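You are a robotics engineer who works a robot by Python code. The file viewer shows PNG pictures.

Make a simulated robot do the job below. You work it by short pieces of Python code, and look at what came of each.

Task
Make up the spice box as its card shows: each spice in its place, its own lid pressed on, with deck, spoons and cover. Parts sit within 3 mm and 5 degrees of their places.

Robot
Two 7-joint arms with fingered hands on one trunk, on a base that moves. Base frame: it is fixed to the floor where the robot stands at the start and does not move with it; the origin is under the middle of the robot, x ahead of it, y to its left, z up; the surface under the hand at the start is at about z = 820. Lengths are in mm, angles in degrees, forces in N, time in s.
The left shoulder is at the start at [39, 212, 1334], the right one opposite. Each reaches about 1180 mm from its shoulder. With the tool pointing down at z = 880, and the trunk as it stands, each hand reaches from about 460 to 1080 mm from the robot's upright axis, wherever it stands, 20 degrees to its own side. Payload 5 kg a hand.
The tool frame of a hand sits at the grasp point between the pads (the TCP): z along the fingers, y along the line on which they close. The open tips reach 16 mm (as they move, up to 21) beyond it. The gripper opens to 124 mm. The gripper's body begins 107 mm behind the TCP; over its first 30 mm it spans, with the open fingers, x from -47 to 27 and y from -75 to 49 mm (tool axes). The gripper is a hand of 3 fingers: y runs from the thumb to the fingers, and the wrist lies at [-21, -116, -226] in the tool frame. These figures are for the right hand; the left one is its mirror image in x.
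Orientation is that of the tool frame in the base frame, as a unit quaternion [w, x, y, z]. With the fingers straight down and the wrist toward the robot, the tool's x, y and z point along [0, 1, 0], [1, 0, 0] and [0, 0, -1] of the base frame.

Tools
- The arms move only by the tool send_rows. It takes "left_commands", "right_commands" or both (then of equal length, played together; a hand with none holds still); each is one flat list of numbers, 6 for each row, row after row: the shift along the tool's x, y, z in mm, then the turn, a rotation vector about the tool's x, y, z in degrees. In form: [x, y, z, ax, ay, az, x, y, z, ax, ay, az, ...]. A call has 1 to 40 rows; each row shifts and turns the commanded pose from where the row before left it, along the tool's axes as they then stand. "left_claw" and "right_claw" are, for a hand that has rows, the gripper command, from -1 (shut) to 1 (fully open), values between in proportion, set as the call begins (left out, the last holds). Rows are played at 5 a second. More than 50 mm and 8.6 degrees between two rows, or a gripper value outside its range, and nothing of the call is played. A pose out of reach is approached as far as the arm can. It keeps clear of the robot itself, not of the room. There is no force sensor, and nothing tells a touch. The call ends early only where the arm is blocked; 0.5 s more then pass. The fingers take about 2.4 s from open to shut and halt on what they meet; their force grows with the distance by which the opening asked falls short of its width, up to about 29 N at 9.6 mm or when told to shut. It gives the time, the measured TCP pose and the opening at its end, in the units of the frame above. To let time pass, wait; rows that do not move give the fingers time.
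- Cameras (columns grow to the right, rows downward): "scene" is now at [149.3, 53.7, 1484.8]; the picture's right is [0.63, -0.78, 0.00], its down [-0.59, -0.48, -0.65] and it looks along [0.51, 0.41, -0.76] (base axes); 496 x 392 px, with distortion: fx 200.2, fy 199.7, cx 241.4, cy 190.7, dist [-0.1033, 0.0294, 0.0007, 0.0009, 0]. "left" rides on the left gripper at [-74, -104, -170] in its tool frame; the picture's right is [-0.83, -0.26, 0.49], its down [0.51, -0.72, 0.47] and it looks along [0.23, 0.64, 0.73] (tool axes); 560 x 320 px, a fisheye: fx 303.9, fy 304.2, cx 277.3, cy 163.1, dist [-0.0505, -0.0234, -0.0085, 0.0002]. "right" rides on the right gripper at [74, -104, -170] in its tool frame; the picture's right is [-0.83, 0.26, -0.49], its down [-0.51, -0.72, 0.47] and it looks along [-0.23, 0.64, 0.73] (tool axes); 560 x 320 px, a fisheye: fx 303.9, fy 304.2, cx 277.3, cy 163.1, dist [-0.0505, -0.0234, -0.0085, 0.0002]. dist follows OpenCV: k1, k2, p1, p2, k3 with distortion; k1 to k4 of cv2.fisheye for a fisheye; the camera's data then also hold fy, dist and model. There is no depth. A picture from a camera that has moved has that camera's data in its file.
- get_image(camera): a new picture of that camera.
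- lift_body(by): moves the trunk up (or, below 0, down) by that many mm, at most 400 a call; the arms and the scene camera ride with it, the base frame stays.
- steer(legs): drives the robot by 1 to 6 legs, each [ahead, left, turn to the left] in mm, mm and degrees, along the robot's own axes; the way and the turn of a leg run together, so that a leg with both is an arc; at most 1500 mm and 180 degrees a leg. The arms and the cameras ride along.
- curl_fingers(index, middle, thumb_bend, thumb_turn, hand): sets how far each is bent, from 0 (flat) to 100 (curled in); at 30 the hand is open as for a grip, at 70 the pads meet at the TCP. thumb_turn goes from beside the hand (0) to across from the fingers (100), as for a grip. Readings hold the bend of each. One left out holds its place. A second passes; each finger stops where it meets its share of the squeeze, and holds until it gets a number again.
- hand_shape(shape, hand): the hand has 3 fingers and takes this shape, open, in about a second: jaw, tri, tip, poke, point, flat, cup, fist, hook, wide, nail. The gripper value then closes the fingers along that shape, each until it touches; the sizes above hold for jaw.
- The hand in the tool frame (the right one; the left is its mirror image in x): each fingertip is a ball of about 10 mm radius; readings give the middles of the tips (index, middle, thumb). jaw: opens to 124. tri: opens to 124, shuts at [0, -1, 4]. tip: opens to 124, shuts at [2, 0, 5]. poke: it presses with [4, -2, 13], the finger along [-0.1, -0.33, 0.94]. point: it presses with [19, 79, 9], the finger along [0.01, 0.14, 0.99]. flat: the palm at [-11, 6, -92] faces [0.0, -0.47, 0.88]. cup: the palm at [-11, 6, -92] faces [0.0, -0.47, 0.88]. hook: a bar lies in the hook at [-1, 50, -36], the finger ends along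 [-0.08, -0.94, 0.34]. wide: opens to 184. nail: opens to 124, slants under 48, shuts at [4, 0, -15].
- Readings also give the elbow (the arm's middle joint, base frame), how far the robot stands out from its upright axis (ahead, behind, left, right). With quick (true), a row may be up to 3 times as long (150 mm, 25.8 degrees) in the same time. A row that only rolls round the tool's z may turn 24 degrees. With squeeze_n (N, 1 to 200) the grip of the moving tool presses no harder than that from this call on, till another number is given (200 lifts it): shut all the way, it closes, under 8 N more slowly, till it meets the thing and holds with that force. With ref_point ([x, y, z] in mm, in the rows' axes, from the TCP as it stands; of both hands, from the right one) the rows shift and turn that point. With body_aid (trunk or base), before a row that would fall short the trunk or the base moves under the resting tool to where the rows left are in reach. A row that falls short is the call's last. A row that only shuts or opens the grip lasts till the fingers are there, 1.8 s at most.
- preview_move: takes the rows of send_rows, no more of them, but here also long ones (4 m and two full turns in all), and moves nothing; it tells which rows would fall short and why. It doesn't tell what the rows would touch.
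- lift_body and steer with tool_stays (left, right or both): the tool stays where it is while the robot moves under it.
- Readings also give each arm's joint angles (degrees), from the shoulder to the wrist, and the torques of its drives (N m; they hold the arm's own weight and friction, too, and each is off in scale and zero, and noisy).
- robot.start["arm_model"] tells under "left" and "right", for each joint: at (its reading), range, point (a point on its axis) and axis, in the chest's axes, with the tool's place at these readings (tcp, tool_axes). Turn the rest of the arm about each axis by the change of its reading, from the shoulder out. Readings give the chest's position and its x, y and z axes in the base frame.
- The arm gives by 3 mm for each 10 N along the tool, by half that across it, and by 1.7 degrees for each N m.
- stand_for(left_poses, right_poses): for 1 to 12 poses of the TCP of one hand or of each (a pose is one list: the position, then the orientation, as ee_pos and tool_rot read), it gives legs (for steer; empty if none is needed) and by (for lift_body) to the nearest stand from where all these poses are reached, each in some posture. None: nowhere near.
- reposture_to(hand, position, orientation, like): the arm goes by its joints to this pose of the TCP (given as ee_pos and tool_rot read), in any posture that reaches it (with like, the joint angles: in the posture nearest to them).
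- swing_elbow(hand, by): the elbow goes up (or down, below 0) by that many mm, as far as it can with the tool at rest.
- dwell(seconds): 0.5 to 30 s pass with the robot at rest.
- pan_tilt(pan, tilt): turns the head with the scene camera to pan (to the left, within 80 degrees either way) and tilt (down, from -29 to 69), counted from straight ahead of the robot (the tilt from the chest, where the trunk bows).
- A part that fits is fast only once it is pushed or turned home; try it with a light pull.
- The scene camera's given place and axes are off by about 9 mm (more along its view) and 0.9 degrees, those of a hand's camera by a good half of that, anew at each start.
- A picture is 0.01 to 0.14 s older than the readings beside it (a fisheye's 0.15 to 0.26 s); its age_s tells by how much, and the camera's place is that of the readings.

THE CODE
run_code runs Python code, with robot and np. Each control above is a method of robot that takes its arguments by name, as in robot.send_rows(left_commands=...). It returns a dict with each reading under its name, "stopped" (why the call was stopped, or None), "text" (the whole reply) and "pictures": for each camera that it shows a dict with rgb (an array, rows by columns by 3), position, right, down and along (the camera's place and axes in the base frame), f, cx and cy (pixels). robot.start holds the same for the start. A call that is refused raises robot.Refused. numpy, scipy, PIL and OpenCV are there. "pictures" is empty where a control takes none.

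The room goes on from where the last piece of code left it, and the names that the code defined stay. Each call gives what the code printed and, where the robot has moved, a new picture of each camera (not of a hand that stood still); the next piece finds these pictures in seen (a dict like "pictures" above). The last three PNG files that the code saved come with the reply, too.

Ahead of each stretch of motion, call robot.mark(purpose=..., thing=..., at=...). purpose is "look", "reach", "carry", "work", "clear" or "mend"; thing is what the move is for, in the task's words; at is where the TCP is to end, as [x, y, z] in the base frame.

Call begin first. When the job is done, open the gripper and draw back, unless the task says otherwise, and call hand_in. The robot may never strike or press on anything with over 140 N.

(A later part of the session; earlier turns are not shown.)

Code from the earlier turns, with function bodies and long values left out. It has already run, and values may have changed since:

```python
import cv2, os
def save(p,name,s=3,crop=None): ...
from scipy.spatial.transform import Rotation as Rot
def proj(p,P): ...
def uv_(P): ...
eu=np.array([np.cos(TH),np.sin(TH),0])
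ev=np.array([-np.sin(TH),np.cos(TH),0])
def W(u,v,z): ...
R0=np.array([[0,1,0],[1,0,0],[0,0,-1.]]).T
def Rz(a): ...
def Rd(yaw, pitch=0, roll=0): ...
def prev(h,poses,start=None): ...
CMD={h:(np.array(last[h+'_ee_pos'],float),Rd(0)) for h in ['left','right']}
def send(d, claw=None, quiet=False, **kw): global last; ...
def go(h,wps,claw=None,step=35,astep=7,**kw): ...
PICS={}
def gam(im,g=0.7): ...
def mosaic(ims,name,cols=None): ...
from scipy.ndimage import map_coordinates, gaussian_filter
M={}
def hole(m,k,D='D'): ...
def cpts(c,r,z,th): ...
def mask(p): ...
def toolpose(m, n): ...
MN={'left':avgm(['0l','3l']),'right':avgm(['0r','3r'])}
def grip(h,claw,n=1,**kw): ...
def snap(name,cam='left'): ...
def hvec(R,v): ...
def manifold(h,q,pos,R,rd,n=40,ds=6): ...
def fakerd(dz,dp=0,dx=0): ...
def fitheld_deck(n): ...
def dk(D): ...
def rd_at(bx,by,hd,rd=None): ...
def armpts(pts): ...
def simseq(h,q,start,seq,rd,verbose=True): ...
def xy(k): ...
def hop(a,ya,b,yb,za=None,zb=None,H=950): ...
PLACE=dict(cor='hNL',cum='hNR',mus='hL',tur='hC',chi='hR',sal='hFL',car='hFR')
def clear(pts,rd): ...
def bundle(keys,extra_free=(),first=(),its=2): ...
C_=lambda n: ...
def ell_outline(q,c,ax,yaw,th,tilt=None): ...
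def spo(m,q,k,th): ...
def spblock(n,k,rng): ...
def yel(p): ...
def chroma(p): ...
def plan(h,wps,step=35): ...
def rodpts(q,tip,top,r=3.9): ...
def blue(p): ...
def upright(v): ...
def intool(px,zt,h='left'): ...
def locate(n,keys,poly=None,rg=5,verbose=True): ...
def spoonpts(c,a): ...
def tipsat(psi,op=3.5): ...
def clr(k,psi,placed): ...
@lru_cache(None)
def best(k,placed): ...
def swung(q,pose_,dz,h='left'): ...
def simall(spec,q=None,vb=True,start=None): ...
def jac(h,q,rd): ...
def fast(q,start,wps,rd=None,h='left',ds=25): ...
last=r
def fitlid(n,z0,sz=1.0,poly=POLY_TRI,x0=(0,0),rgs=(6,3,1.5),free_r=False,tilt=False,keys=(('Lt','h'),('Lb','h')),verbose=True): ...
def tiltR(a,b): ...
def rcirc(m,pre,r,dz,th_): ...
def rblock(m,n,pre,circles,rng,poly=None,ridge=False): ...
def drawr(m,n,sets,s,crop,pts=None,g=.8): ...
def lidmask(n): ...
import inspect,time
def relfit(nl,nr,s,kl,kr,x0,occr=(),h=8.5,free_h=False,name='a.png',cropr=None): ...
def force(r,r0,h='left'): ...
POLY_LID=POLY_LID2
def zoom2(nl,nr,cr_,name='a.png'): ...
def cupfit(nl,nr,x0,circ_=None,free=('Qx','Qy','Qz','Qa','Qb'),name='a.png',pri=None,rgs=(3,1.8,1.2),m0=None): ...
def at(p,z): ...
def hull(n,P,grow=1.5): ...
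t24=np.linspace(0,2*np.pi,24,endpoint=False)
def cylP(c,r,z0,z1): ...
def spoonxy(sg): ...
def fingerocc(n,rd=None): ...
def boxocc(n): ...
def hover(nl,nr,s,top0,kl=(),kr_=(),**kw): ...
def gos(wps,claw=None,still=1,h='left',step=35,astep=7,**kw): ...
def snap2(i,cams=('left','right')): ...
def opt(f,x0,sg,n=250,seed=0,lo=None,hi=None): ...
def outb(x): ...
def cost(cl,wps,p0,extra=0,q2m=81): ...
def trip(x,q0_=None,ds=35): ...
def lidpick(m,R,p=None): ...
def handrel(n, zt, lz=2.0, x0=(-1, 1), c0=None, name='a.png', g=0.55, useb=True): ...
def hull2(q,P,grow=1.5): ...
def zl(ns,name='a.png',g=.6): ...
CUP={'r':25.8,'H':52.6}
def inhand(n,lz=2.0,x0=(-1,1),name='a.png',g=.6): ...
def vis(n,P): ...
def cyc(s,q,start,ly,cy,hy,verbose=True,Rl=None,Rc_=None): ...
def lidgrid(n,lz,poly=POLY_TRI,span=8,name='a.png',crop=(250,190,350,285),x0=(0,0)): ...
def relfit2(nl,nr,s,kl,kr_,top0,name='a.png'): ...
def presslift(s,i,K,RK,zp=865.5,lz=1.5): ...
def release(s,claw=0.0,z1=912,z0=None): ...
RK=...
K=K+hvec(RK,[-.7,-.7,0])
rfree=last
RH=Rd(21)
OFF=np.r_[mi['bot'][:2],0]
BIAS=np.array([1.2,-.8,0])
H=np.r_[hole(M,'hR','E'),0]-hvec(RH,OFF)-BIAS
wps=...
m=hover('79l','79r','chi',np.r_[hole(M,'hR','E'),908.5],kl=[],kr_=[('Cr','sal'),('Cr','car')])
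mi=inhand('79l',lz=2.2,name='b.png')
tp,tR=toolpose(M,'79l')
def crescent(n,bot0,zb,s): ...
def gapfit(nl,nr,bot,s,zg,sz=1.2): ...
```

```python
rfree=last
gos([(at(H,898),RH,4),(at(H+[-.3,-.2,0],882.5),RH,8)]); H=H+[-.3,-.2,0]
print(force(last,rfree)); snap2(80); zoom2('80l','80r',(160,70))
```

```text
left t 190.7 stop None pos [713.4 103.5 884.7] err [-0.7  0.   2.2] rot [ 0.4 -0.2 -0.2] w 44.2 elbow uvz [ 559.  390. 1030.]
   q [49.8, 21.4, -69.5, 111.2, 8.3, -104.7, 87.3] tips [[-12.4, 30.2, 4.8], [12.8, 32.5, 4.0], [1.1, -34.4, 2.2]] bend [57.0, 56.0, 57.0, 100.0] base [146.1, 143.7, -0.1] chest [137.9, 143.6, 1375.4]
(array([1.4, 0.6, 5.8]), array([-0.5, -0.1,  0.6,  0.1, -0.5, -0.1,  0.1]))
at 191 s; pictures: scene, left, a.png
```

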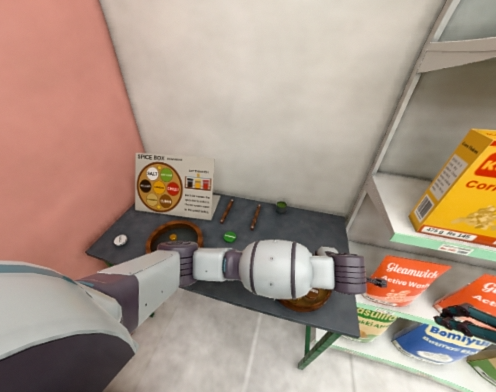

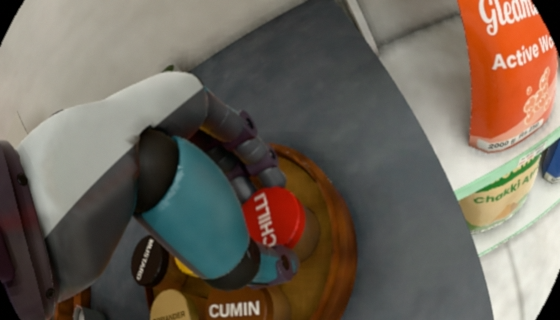

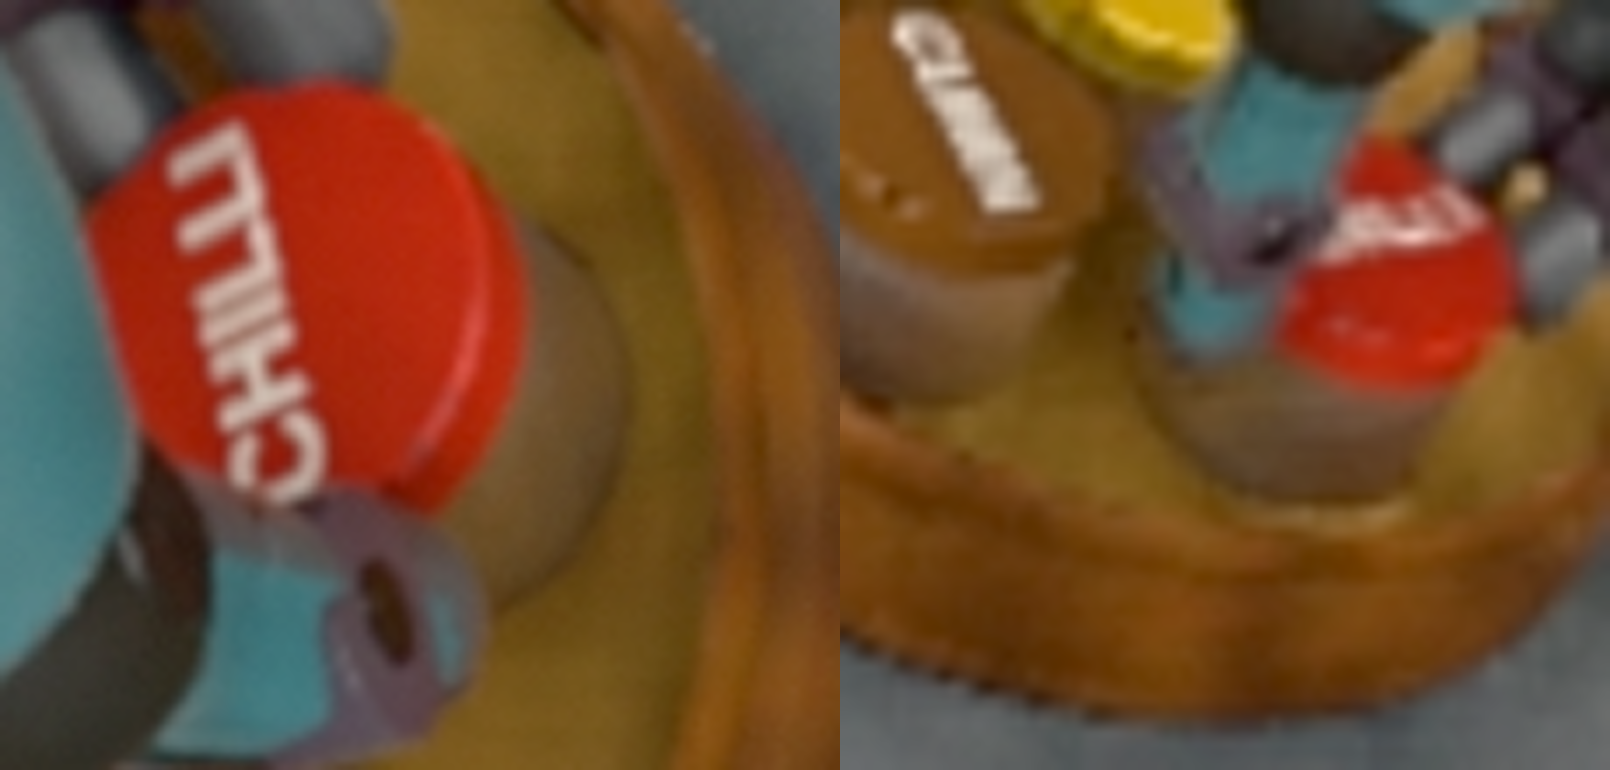

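```python
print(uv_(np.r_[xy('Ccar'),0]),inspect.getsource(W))
ims=[]
for n in ['60l','61l','68l','70l','77l','75l']:
    q=C_(n); im=gam(q['rgb'],.7).copy(); im=cv2.resize(im,None,fx=1.6,fy=1.6,interpolation=cv2.INTER_CUBIC)
    for u,z,col in ((1131,823,(0,255,255)),(1150,823,(255,0,255))):
        P=np.array([W(u,v,z) for v in np.arange(-150,500,12.)]); uv=proj(q,P); ok=((P-q['position'])@q['along'])>20
        for p_ in uv[ok]: cv2.circle(im,(int((p_[0]+.5)*1.6),int((p_[1]+.5)*1.6)),1,col,-1)
    for p_ in proj(q,cpts(xy('Ccar'),25.2,869.9,t24)): cv2.circle(im,(int((p_[0]+.5)*1.6),int((p_[1]+.5)*1.6)),1,(255,255,0),-1)
    ims.append(im)
mosaic(ims,'a.png',2)
```

```text
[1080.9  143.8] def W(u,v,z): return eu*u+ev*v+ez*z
at 191 s; pictures: a.png
```

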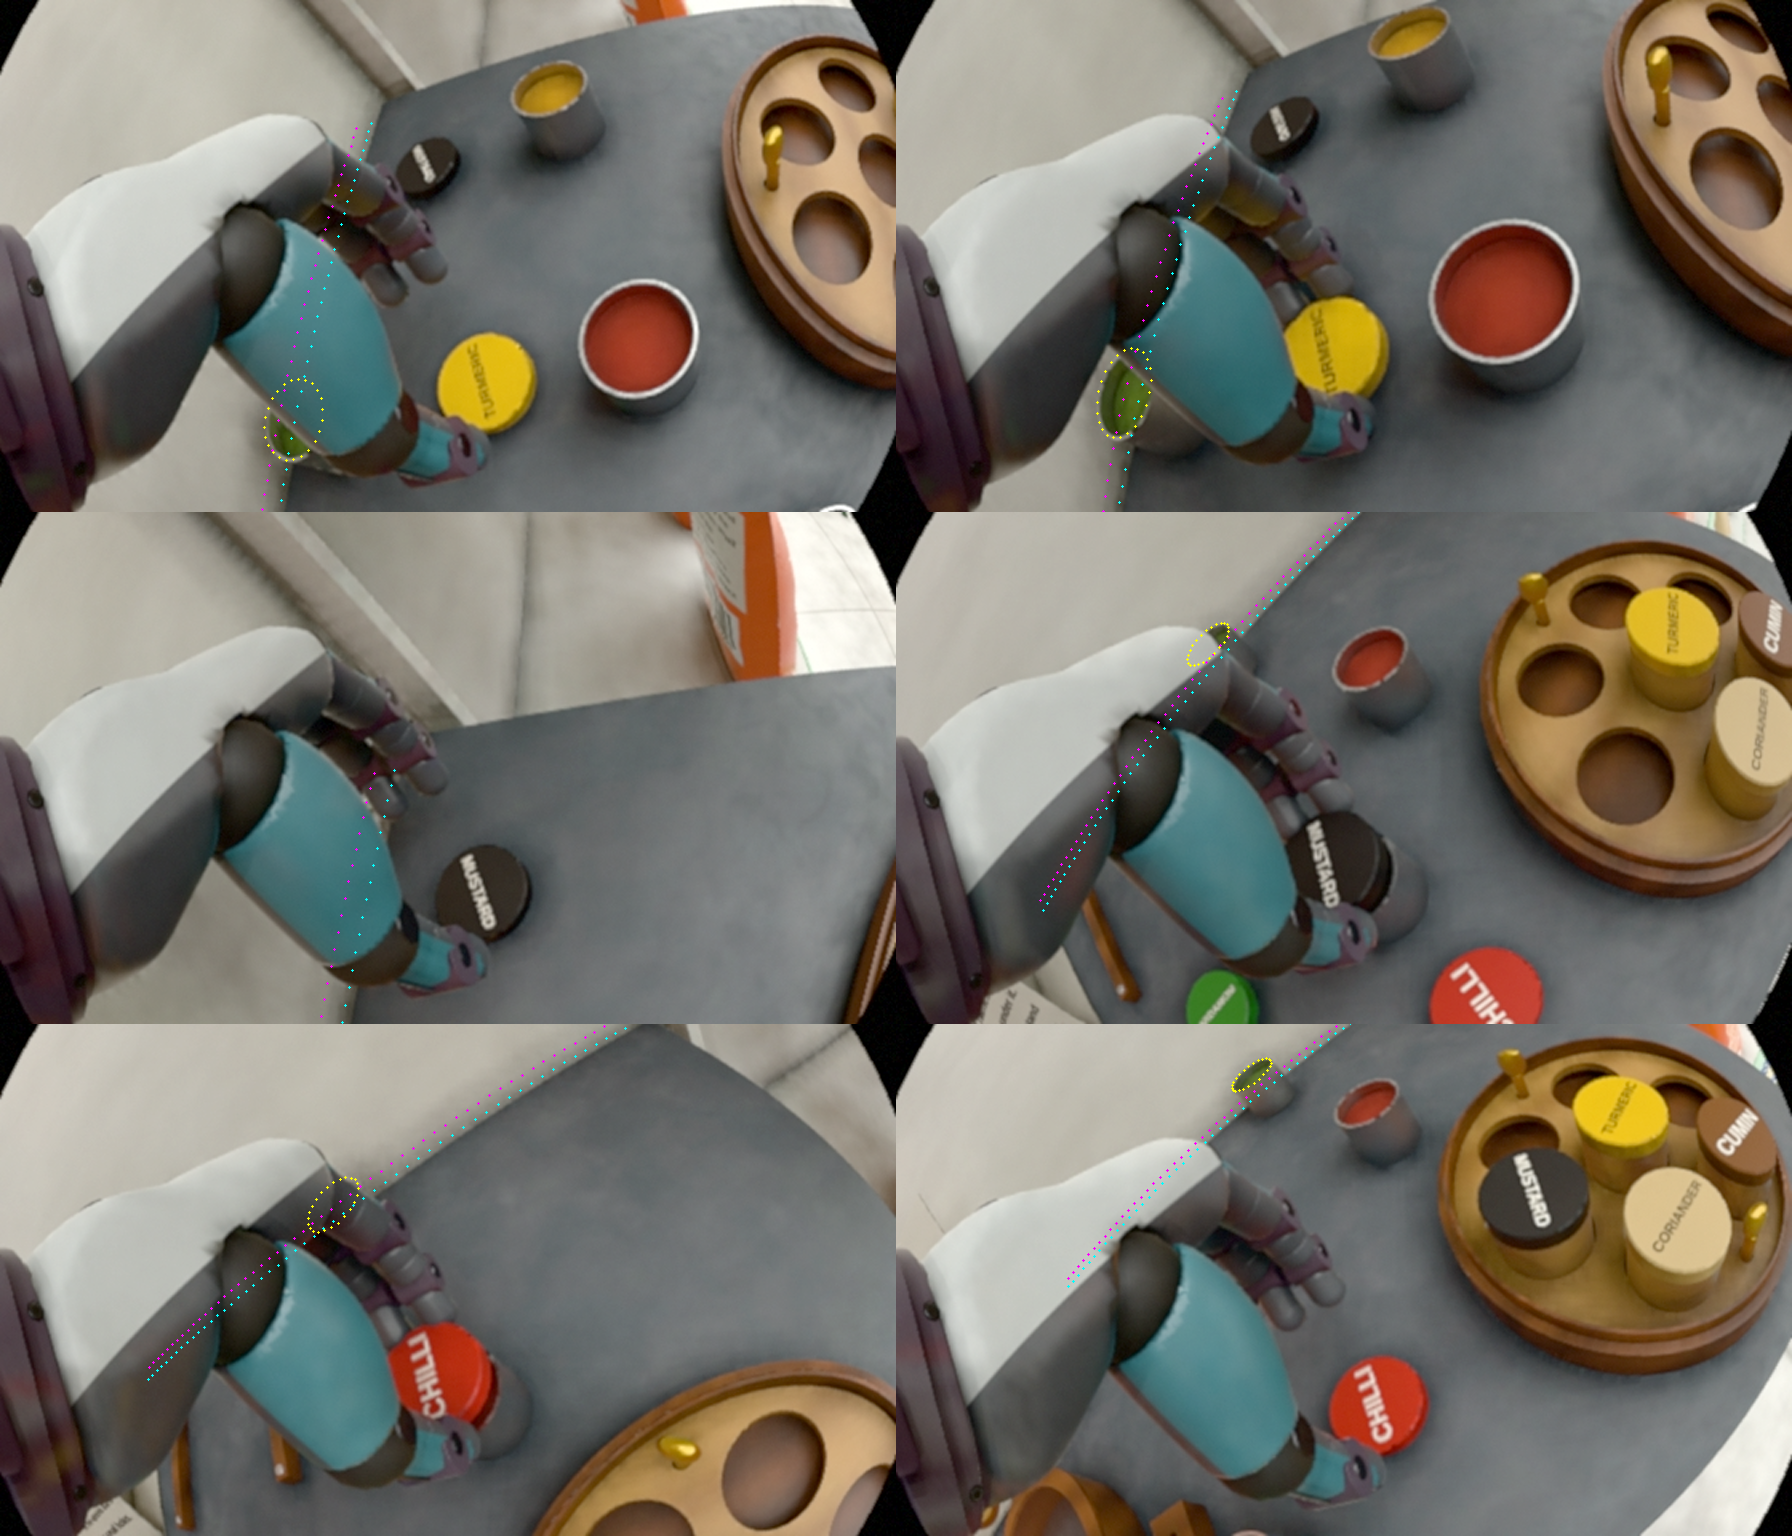

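```python
ROLL=0.
def handpic(n,new):
    p=dict(PICS[n]); c=p['cam']; A=Rot.from_euler('x',ROLL,degrees=True).as_matrix()@R0
    p['position']=A@MN[c][0]; p['right'],p['down'],p['along']=MN[c][1]@A.T; p['name']=new; PICS[new]=p; return p
q0=np.array(last['left_joint angles']); L,C,Hh=xy('Lcar'),xy('Ccar'),hole(M,'hFR','E')
for ly in (-20,-40,-55):
    RL,RK,RHh=Rd(ly,0,8),Rd(-71.3,0,8),Rd(-59,0,8)
    legs=[[(at(H,912),RH),(at(H+[5,30,0],924),Rd(14)),(at(L+[-3,-30],915),RL),(at(L,885),RL),(at(L,838),RL)],[(at(L,897),RL),(at(C+[-70,20],903),RK),(at(C,900),RK),(at(C,876),RK)],
      [(at(C+[-10,-3],915),RK),(at(C+[-60,-40],927),RK),((850,150,927),RHh),(at(Hh,924),RHh),(at(Hh,884),RHh)]]
    q,start=q0,CMD['left']
    for w in legs:
        q,cl,mk=fast(q,start,w); start=w[-1]; J,t,R,pts=jac('left',q,last); print(ly,q.round(),cl,mk[-1],'wrist uv',uv_(pts[5]).round())
print(prev('left',[w for l in legs for w in l])['text'].split('\n')[0])
```

```text
-20 [ 48.  67. -67. 108.  36. -43.  34.] {'jl': 7, 'q2': 69, 'lsh': 184, 'rsh': 165, 'wall': 147, 'tab': 65, 'body': 141} [ 458.  709. 1223.] wrist uv [735. 391.]
-20 [ 73.  28. -68.  46.  99. -56. -70.] {'jl': 31, 'q2': 69, 'lsh': 181, 'rsh': 397, 'wall': 145, 'tab': 114, 'body': 210} [ 657.  438. 1199.] wrist uv [1056.  258.]
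-20 [ 65.  39. -80. 106.  49. -50.   9.] {'jl': 35, 'q2': 40, 'lsh': 213, 'rsh': 220, 'wall': 337, 'tab': 152, 'body': 205} [ 610.  522. 1169.] wrist uv [733.  98.]
-40 [ 54.  69. -74. 104.  59. -32.   0.] {'jl': 7, 'q2': 70, 'lsh': 181, 'rsh': 165, 'wall': 143, 'tab': 65, 'body': 141} [ 463.  713. 1244.] wrist uv [760. 423.]
-40 [ 73.  28. -69.  46. 100. -56. -71.] {'jl': 35, 'q2': 71, 'lsh': 180, 'rsh': 397, 'wall': 141, 'tab': 114, 'body': 211} [ 658.  439. 1202.] wrist uv [1056.  258.]
-40 [ 66.  40. -81. 106.  49. -49.  10.] {'jl': 35, 'q2': 40, 'lsh': 213, 'rsh': 220, 'wall': 337, 'tab': 152, 'body': 206} [ 613.  522. 1175.] wrist uv [733.  98.]
-55 [ 58.  68. -77. 100.  83. -31. -33.] {'jl': 7, 'q2': 70, 'lsh': 181, 'rsh': 165, 'wall': 146, 'tab': 65, 'body': 141} [ 472.  710. 1251.] wrist uv [784. 441.]
-55 [ 74.  29. -71.  46. 101. -55. -71.] {'jl': 39, 'q2': 71, 'lsh': 180, 'rsh': 397, 'wall': 144, 'tab': 114, 'body': 212} [ 659.  440. 1206.] wrist uv [1056.  258.]
-55 [ 68.  40. -84. 106.  49. -48.  11.] {'jl': 35, 'q2': 40, 'lsh': 213, 'rsh': 220, 'wall': 336, 'tab': 152, 'body': 207} [ 617.  522. 1184.] wrist uv [733.  98.]
every row is in reach
at 191 s; pictures: scene
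```

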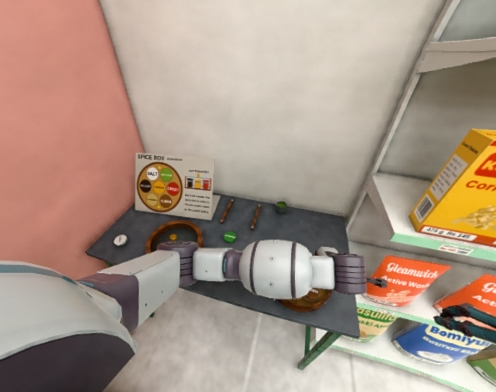

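```python
release('chi')
ROLL=8.; LY=-30; RL=Rd(LY,0,ROLL); hv=lambda yaw,v:Rz(yaw)@np.asarray(v,float)
PL=np.r_[xy('Lcar'),0]-hv(LY,[0,1.2,0])-np.array([.5,-.8,0])
robot.mark(purpose='reach',thing='cardamom lid',at=list(at(PL,837.5)))
wps=[(at(H+[4,28,0],924),Rd(16),28),(at(PL+[-3,-35,0],918),RL,42),(at(PL,902),RL,22),(at(PL,885),RL,17)]
gos(wps,claw=.18,still=3); snap2(81)
m=lidgrid('81l',838.2-last['left_ee_pos'][2]-1.0,crop=(240,180,360,285)); save(gam(PICS['81r']['rgb'],.75),'b.png',5,crop=(100,0,300,150))
```

```text
left t 191.9 stop None pos [713.3 104.4 910.3] err [-0.8  0.9 -1.7] rot [ 0.2 -0.1 -0.2] w 61.3 elbow uvz [ 567.  390. 1039.]
   q [51.4, 21.3, -68.5, 113.2, 10.0, -107.4, 86.8] tips [[-12.3, 40.7, 4.3], [13.3, 42.5, 5.7], [0.6, -42.5, 3.1]] bend [50.0, 49.0, 52.0, 100.0] base [146.1, 143.7, -0.1] chest [139.2, 143.5, 1373.7]
left t 195.4 stop None pos [753.1 502.9 884. ] err [ 0.4  1.1 -1. ] rot [ 0.  -0.2 -0.2] w 71.3 elbow uvz [ 458.  719. 1245.]
   q [53.3, 70.7, -68.6, 110.1, 49.0, -39.5, 18.1] tips [[-14.1, 45.9, 5.0], [13.2, 46.0, 4.4], [0.7, -46.9, 3.4]] bend [46.0, 46.0, 48.0, 100.0] base [146.1, 143.6, -0.1] chest [139.2, 143.4, 1373.3]
Qx=0.72±0.10  Qy=-0.73±0.09
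76 0.45
at 195 s; pictures: scene, left, a.png, b.png
```

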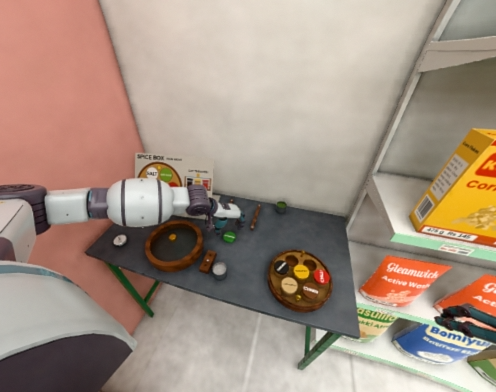

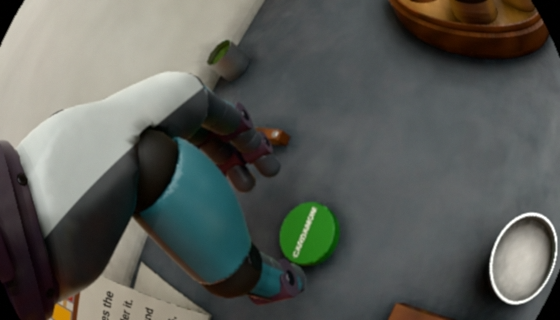

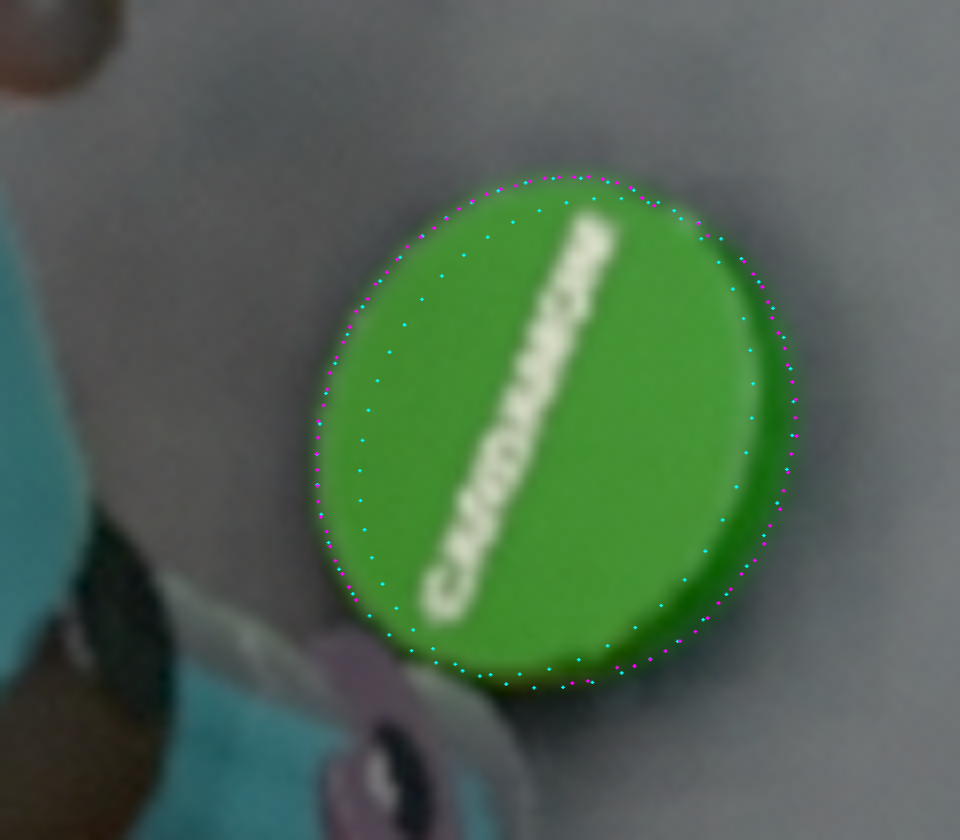

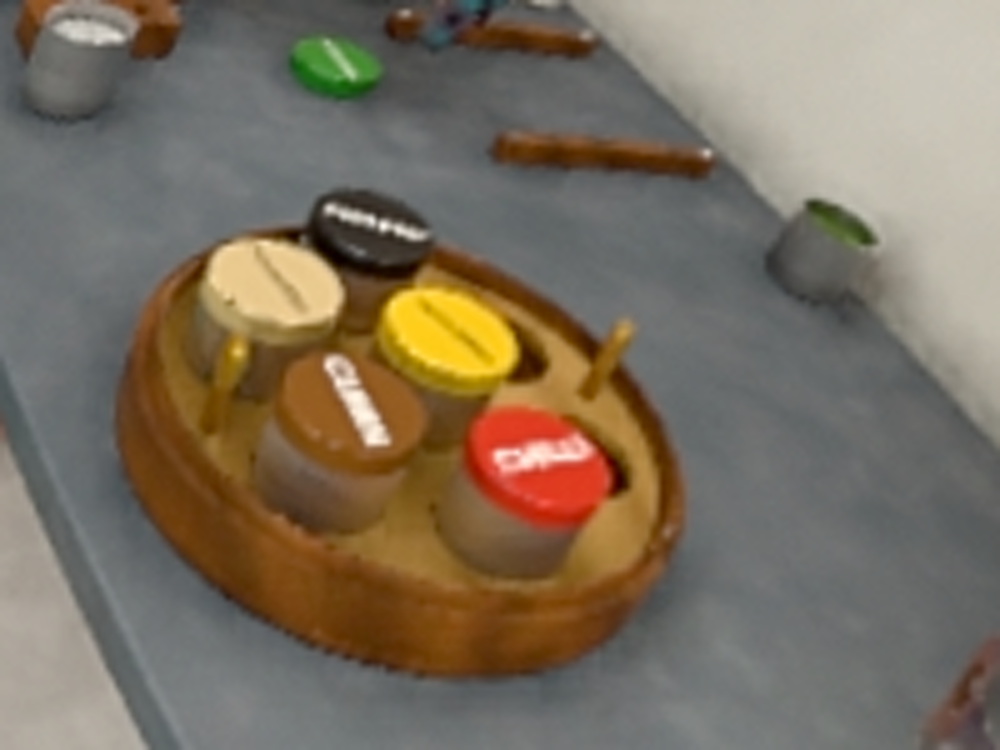

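```python
PL=PL+hv(LY,[.5,-1.7,0])
go('left',[(at(PL,850),RL,18),(at(PL,838),RL,7)])
r=grip('left',-1,3,squeeze_n=25)
snap2(82)
m=lidgrid('82l',0.5,poly=POLY_LID,span=5,crop=(230,170,340,275)); save(gam(PICS['82r']['rgb'],.75),'b.png',14,crop=(140,0,210,45))
```

```text
left t 196.6 stop None pos [752.2 500.3 837. ] err [-0.1  0.2 -1. ] rot [-0.3 -0.5 -0.1] w 70.9 elbow uvz [ 460.  708. 1221.]
   q [49.9, 68.3, -69.1, 106.8, 44.9, -36.2, 19.5] tips [[-11.8, 47.0, 5.2], [13.2, 46.0, 4.4], [0.7, -46.9, 3.4]] bend [47.0, 46.0, 48.0, 100.0] base [146.0, 143.7, -0.1] chest [139.0, 143.9, 1373.6]
left t 198.5 stop None pos [752.8 499.2 837.7] err [ 0.5 -0.9 -0.3] rot [-0.4 -0.6 -0. ] w 49.8 elbow uvz [ 460.  708. 1221.]
   q [49.9, 68.3, -68.9, 106.8, 44.8, -36.1, 19.7] tips [[-11.9, 32.1, 5.9], [12.2, 33.5, 5.2], [-0.2, -39.3, 2.9]] bend [55.0, 54.0, 52.0, 100.0] base [146.1, 143.7, -0.1] chest [139.5, 143.8, 1373.5]
Qx=-2.04±0.10  Qy=1.12±0.09
55 0.5
at 199 s; pictures: scene, left, a.png, b.png
```

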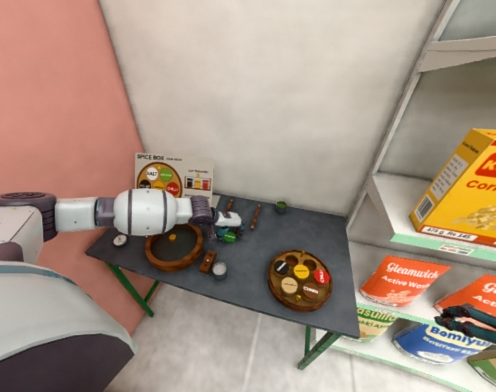

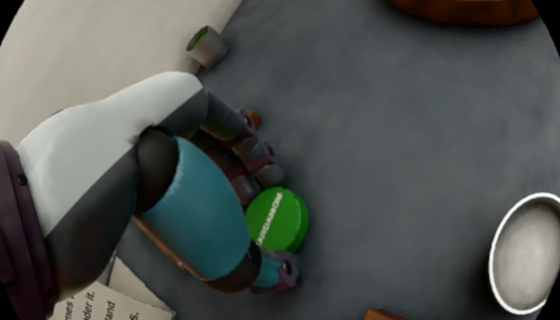

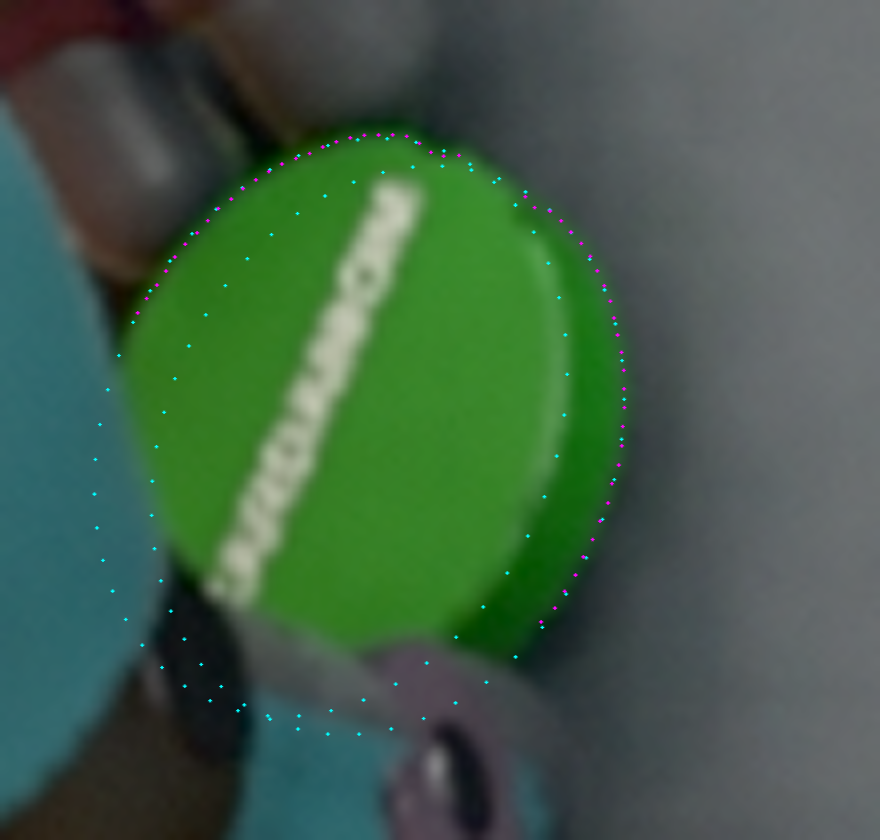

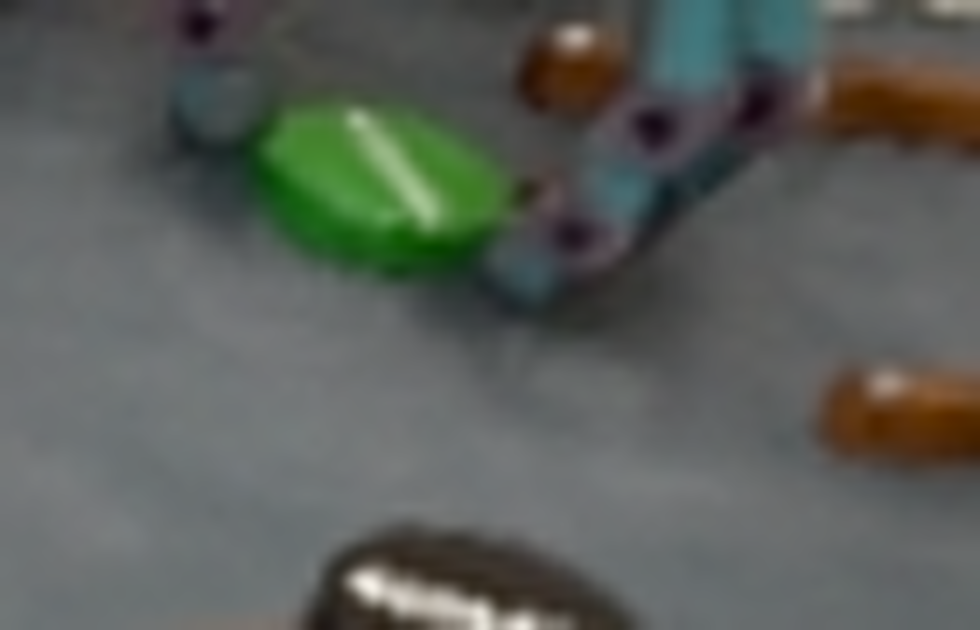

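```python
r=send({'left':[CMD['left']]*3}); snap2(83)
m=lidgrid('83l',0.5,poly=POLY_LID,span=5,crop=(230,170,340,275)); save(gam(PICS['83r']['rgb'],.75),'b.png',14,crop=(140,0,210,45))
```

```text
left t 199.3 stop None pos [752.4 499.4 837.5] err [ 0.1 -0.7 -0.5] rot [-0.2 -0.5 -0.1] w 43.9 elbow uvz [ 460.  708. 1221.]
   q [49.9, 68.3, -69.0, 106.8, 44.9, -36.1, 19.7] tips [[-11.4, 29.9, 5.1], [13.4, 30.8, 3.7], [-0.4, -35.1, 2.6]] bend [57.0, 57.0, 55.0, 100.0] base [146.1, 143.7, -0.1] chest [139.4, 143.8, 1373.5]
Qx=-1.76±0.11  Qy=1.38±0.10
49 0.62
at 199 s; pictures: scene, left, a.png, b.png
```

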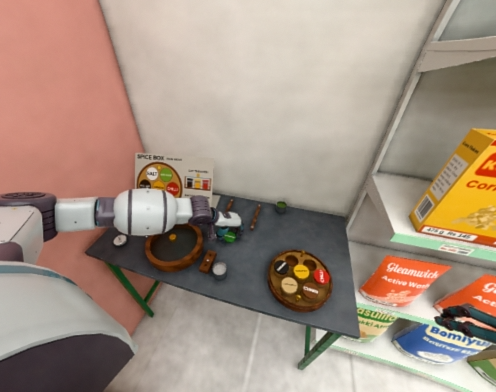

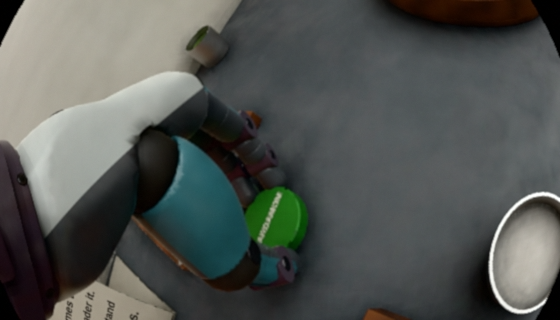

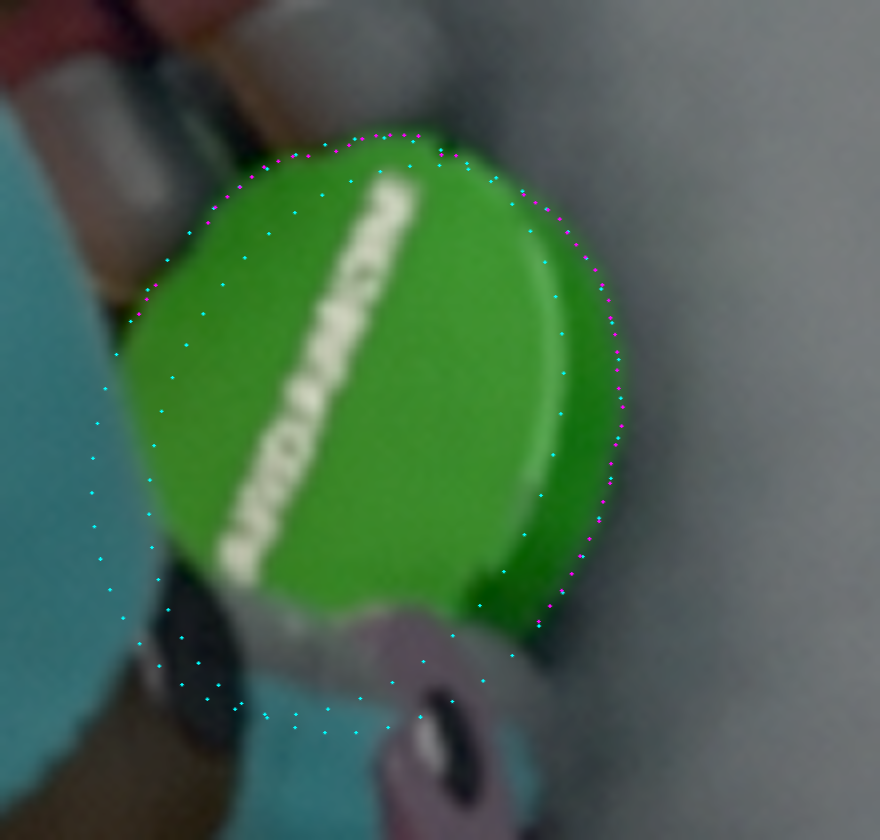

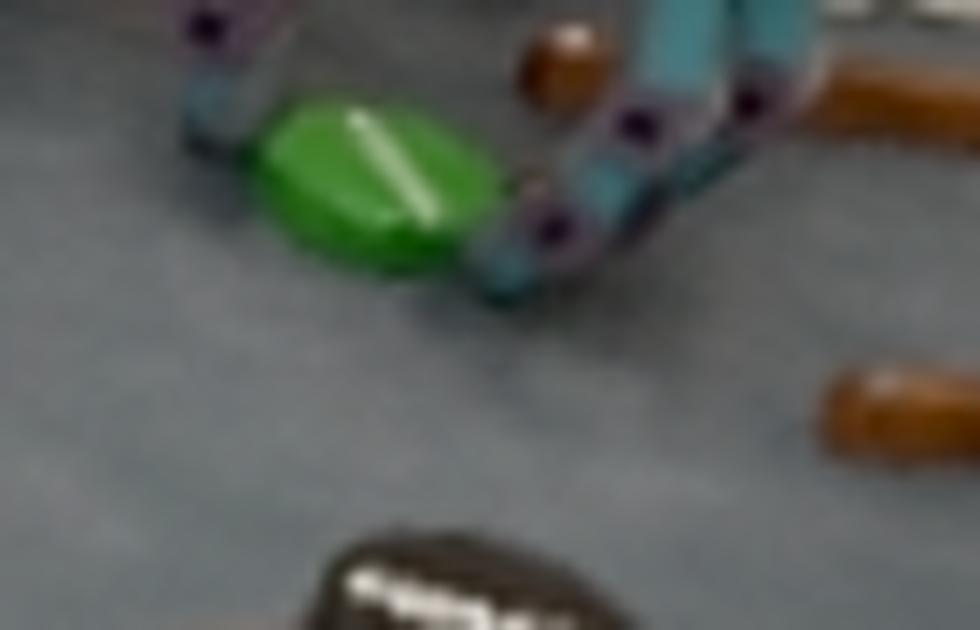

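```python
KY=-71.3; RK=Rd(KY,0,ROLL); OFF=np.array([-1.8,1.4,0])
K=np.r_[xy('Ccar'),0]-hv(KY,OFF)-np.array([.8,-.5,0])
robot.mark(purpose='carry',thing='cardamom lid',at=list(at(K,878)))
wps=[(at(PL,858),RL,14),(at(PL+[22,-12,0],890),Rd(LY-3,0,ROLL),25),(at(K-80*eu+30*ev,906),RK,35),(at(K-20*eu+5*ev,905),RK,25),(at(K,899),RK,12),(at(K,890),RK,5)]
print(fast(last['left_joint angles'],CMD['left'],wps)[:2])
gos(wps,still=3); snap2(84)
o=handrel('84l',last['left_ee_pos'][2]+.8,lz=0.5,x0=(-1.8,1.4),name='b.png'); save(gam(PICS['84r']['rgb'],.75),'c.png',7,crop=(220,0,360,110))
```

```text
(array([ 73.5,  29.4, -68.2,  49.1,  98.2, -56.5, -68.2]), {'jl': 35, 'q2': 69, 'lsh': 183, 'rsh': 396, 'wall': 148, 'tab': 112, 'body': 212})
left t 203.4 stop None pos [1027.2  358.7  889.7] err [-0.6  0.4 -0.3] rot [-0.  -0.1 -0.3] w 0.0 elbow uvz [ 657.  436. 1192.]
   q [73.0, 29.4, -67.5, 49.2, 97.6, -56.7, -68.4] tips [[-12.3, 5.2, 5.5], [15.1, 2.8, 0.9], [0.4, -3.3, 2.8]] bend [71.0, 72.0, 71.0, 100.0] base [146.1, 143.6, -0.1] chest [139.4, 144.0, 1373.9]
Qx=-0.84±0.41  Qy=1.54±0.26
rim 26 cup-lid (hand frame) [ 0.3 -1.6] sd [0.2 0.1]
foot 14 cup-lid (hand frame) [ 0.5 -1.9] sd [0.3 0.2]
at 203 s; pictures: scene, left, b.png, c.png
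```

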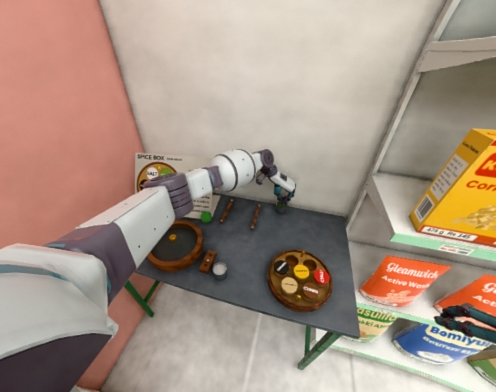

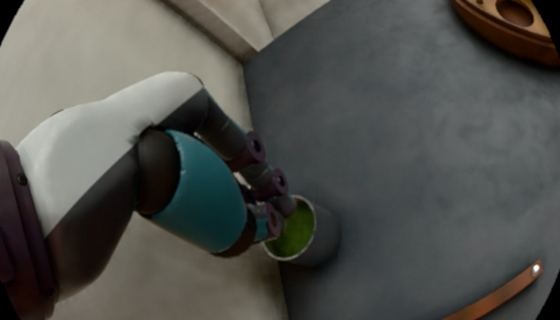

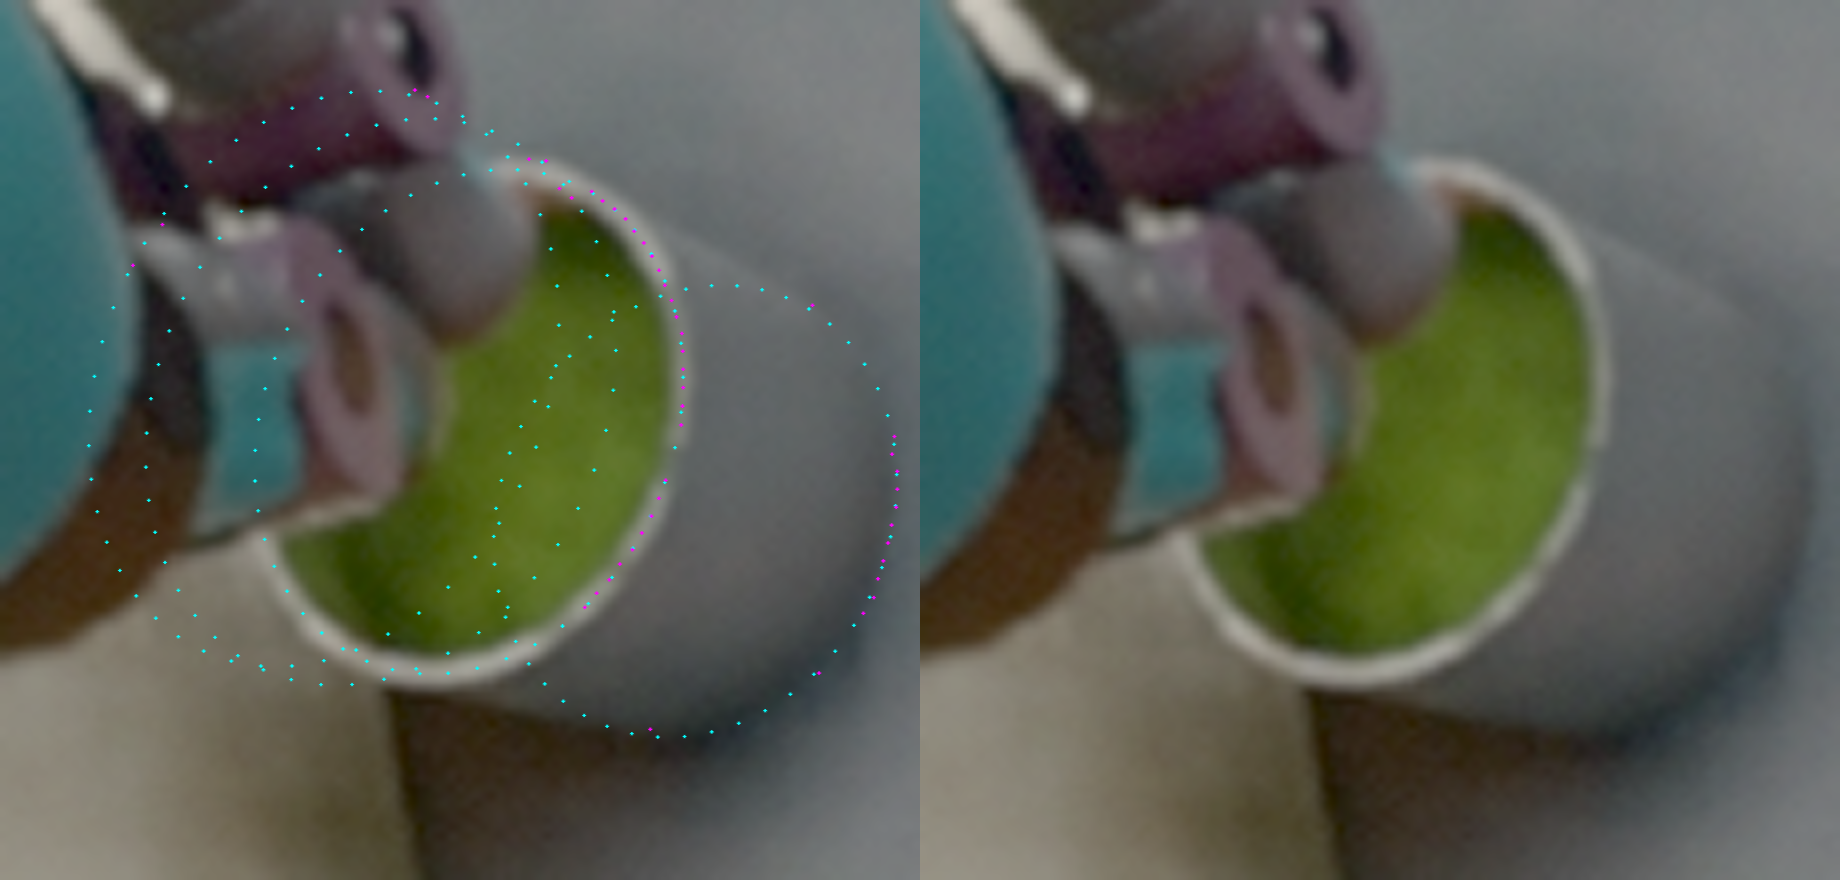

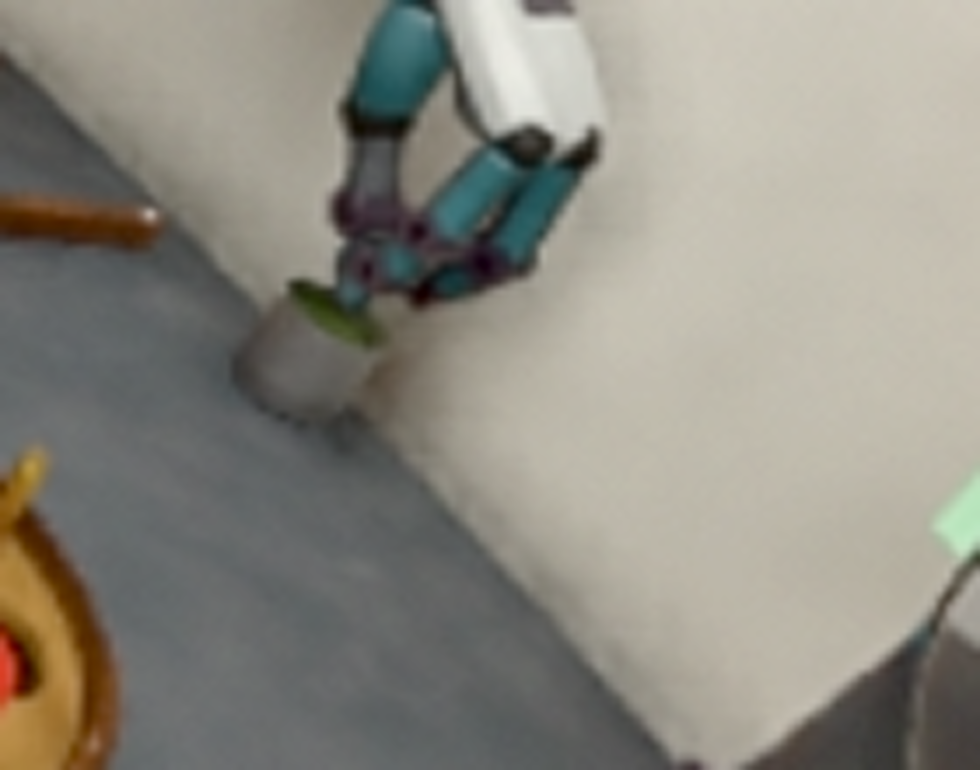

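```python
snap('84s','scene'); save(gam(PICS['84s']['rgb'],.75),'a.png',10,crop=(160,170,270,260)); save(gam(PICS['84r']['rgb'],.75),'b.png',8,crop=(100,0,260,70)); save(gam(PICS['84l']['rgb'],.7),'c.png',2)
```

```text
at 203 s; pictures: a.png, b.png, c.png
```

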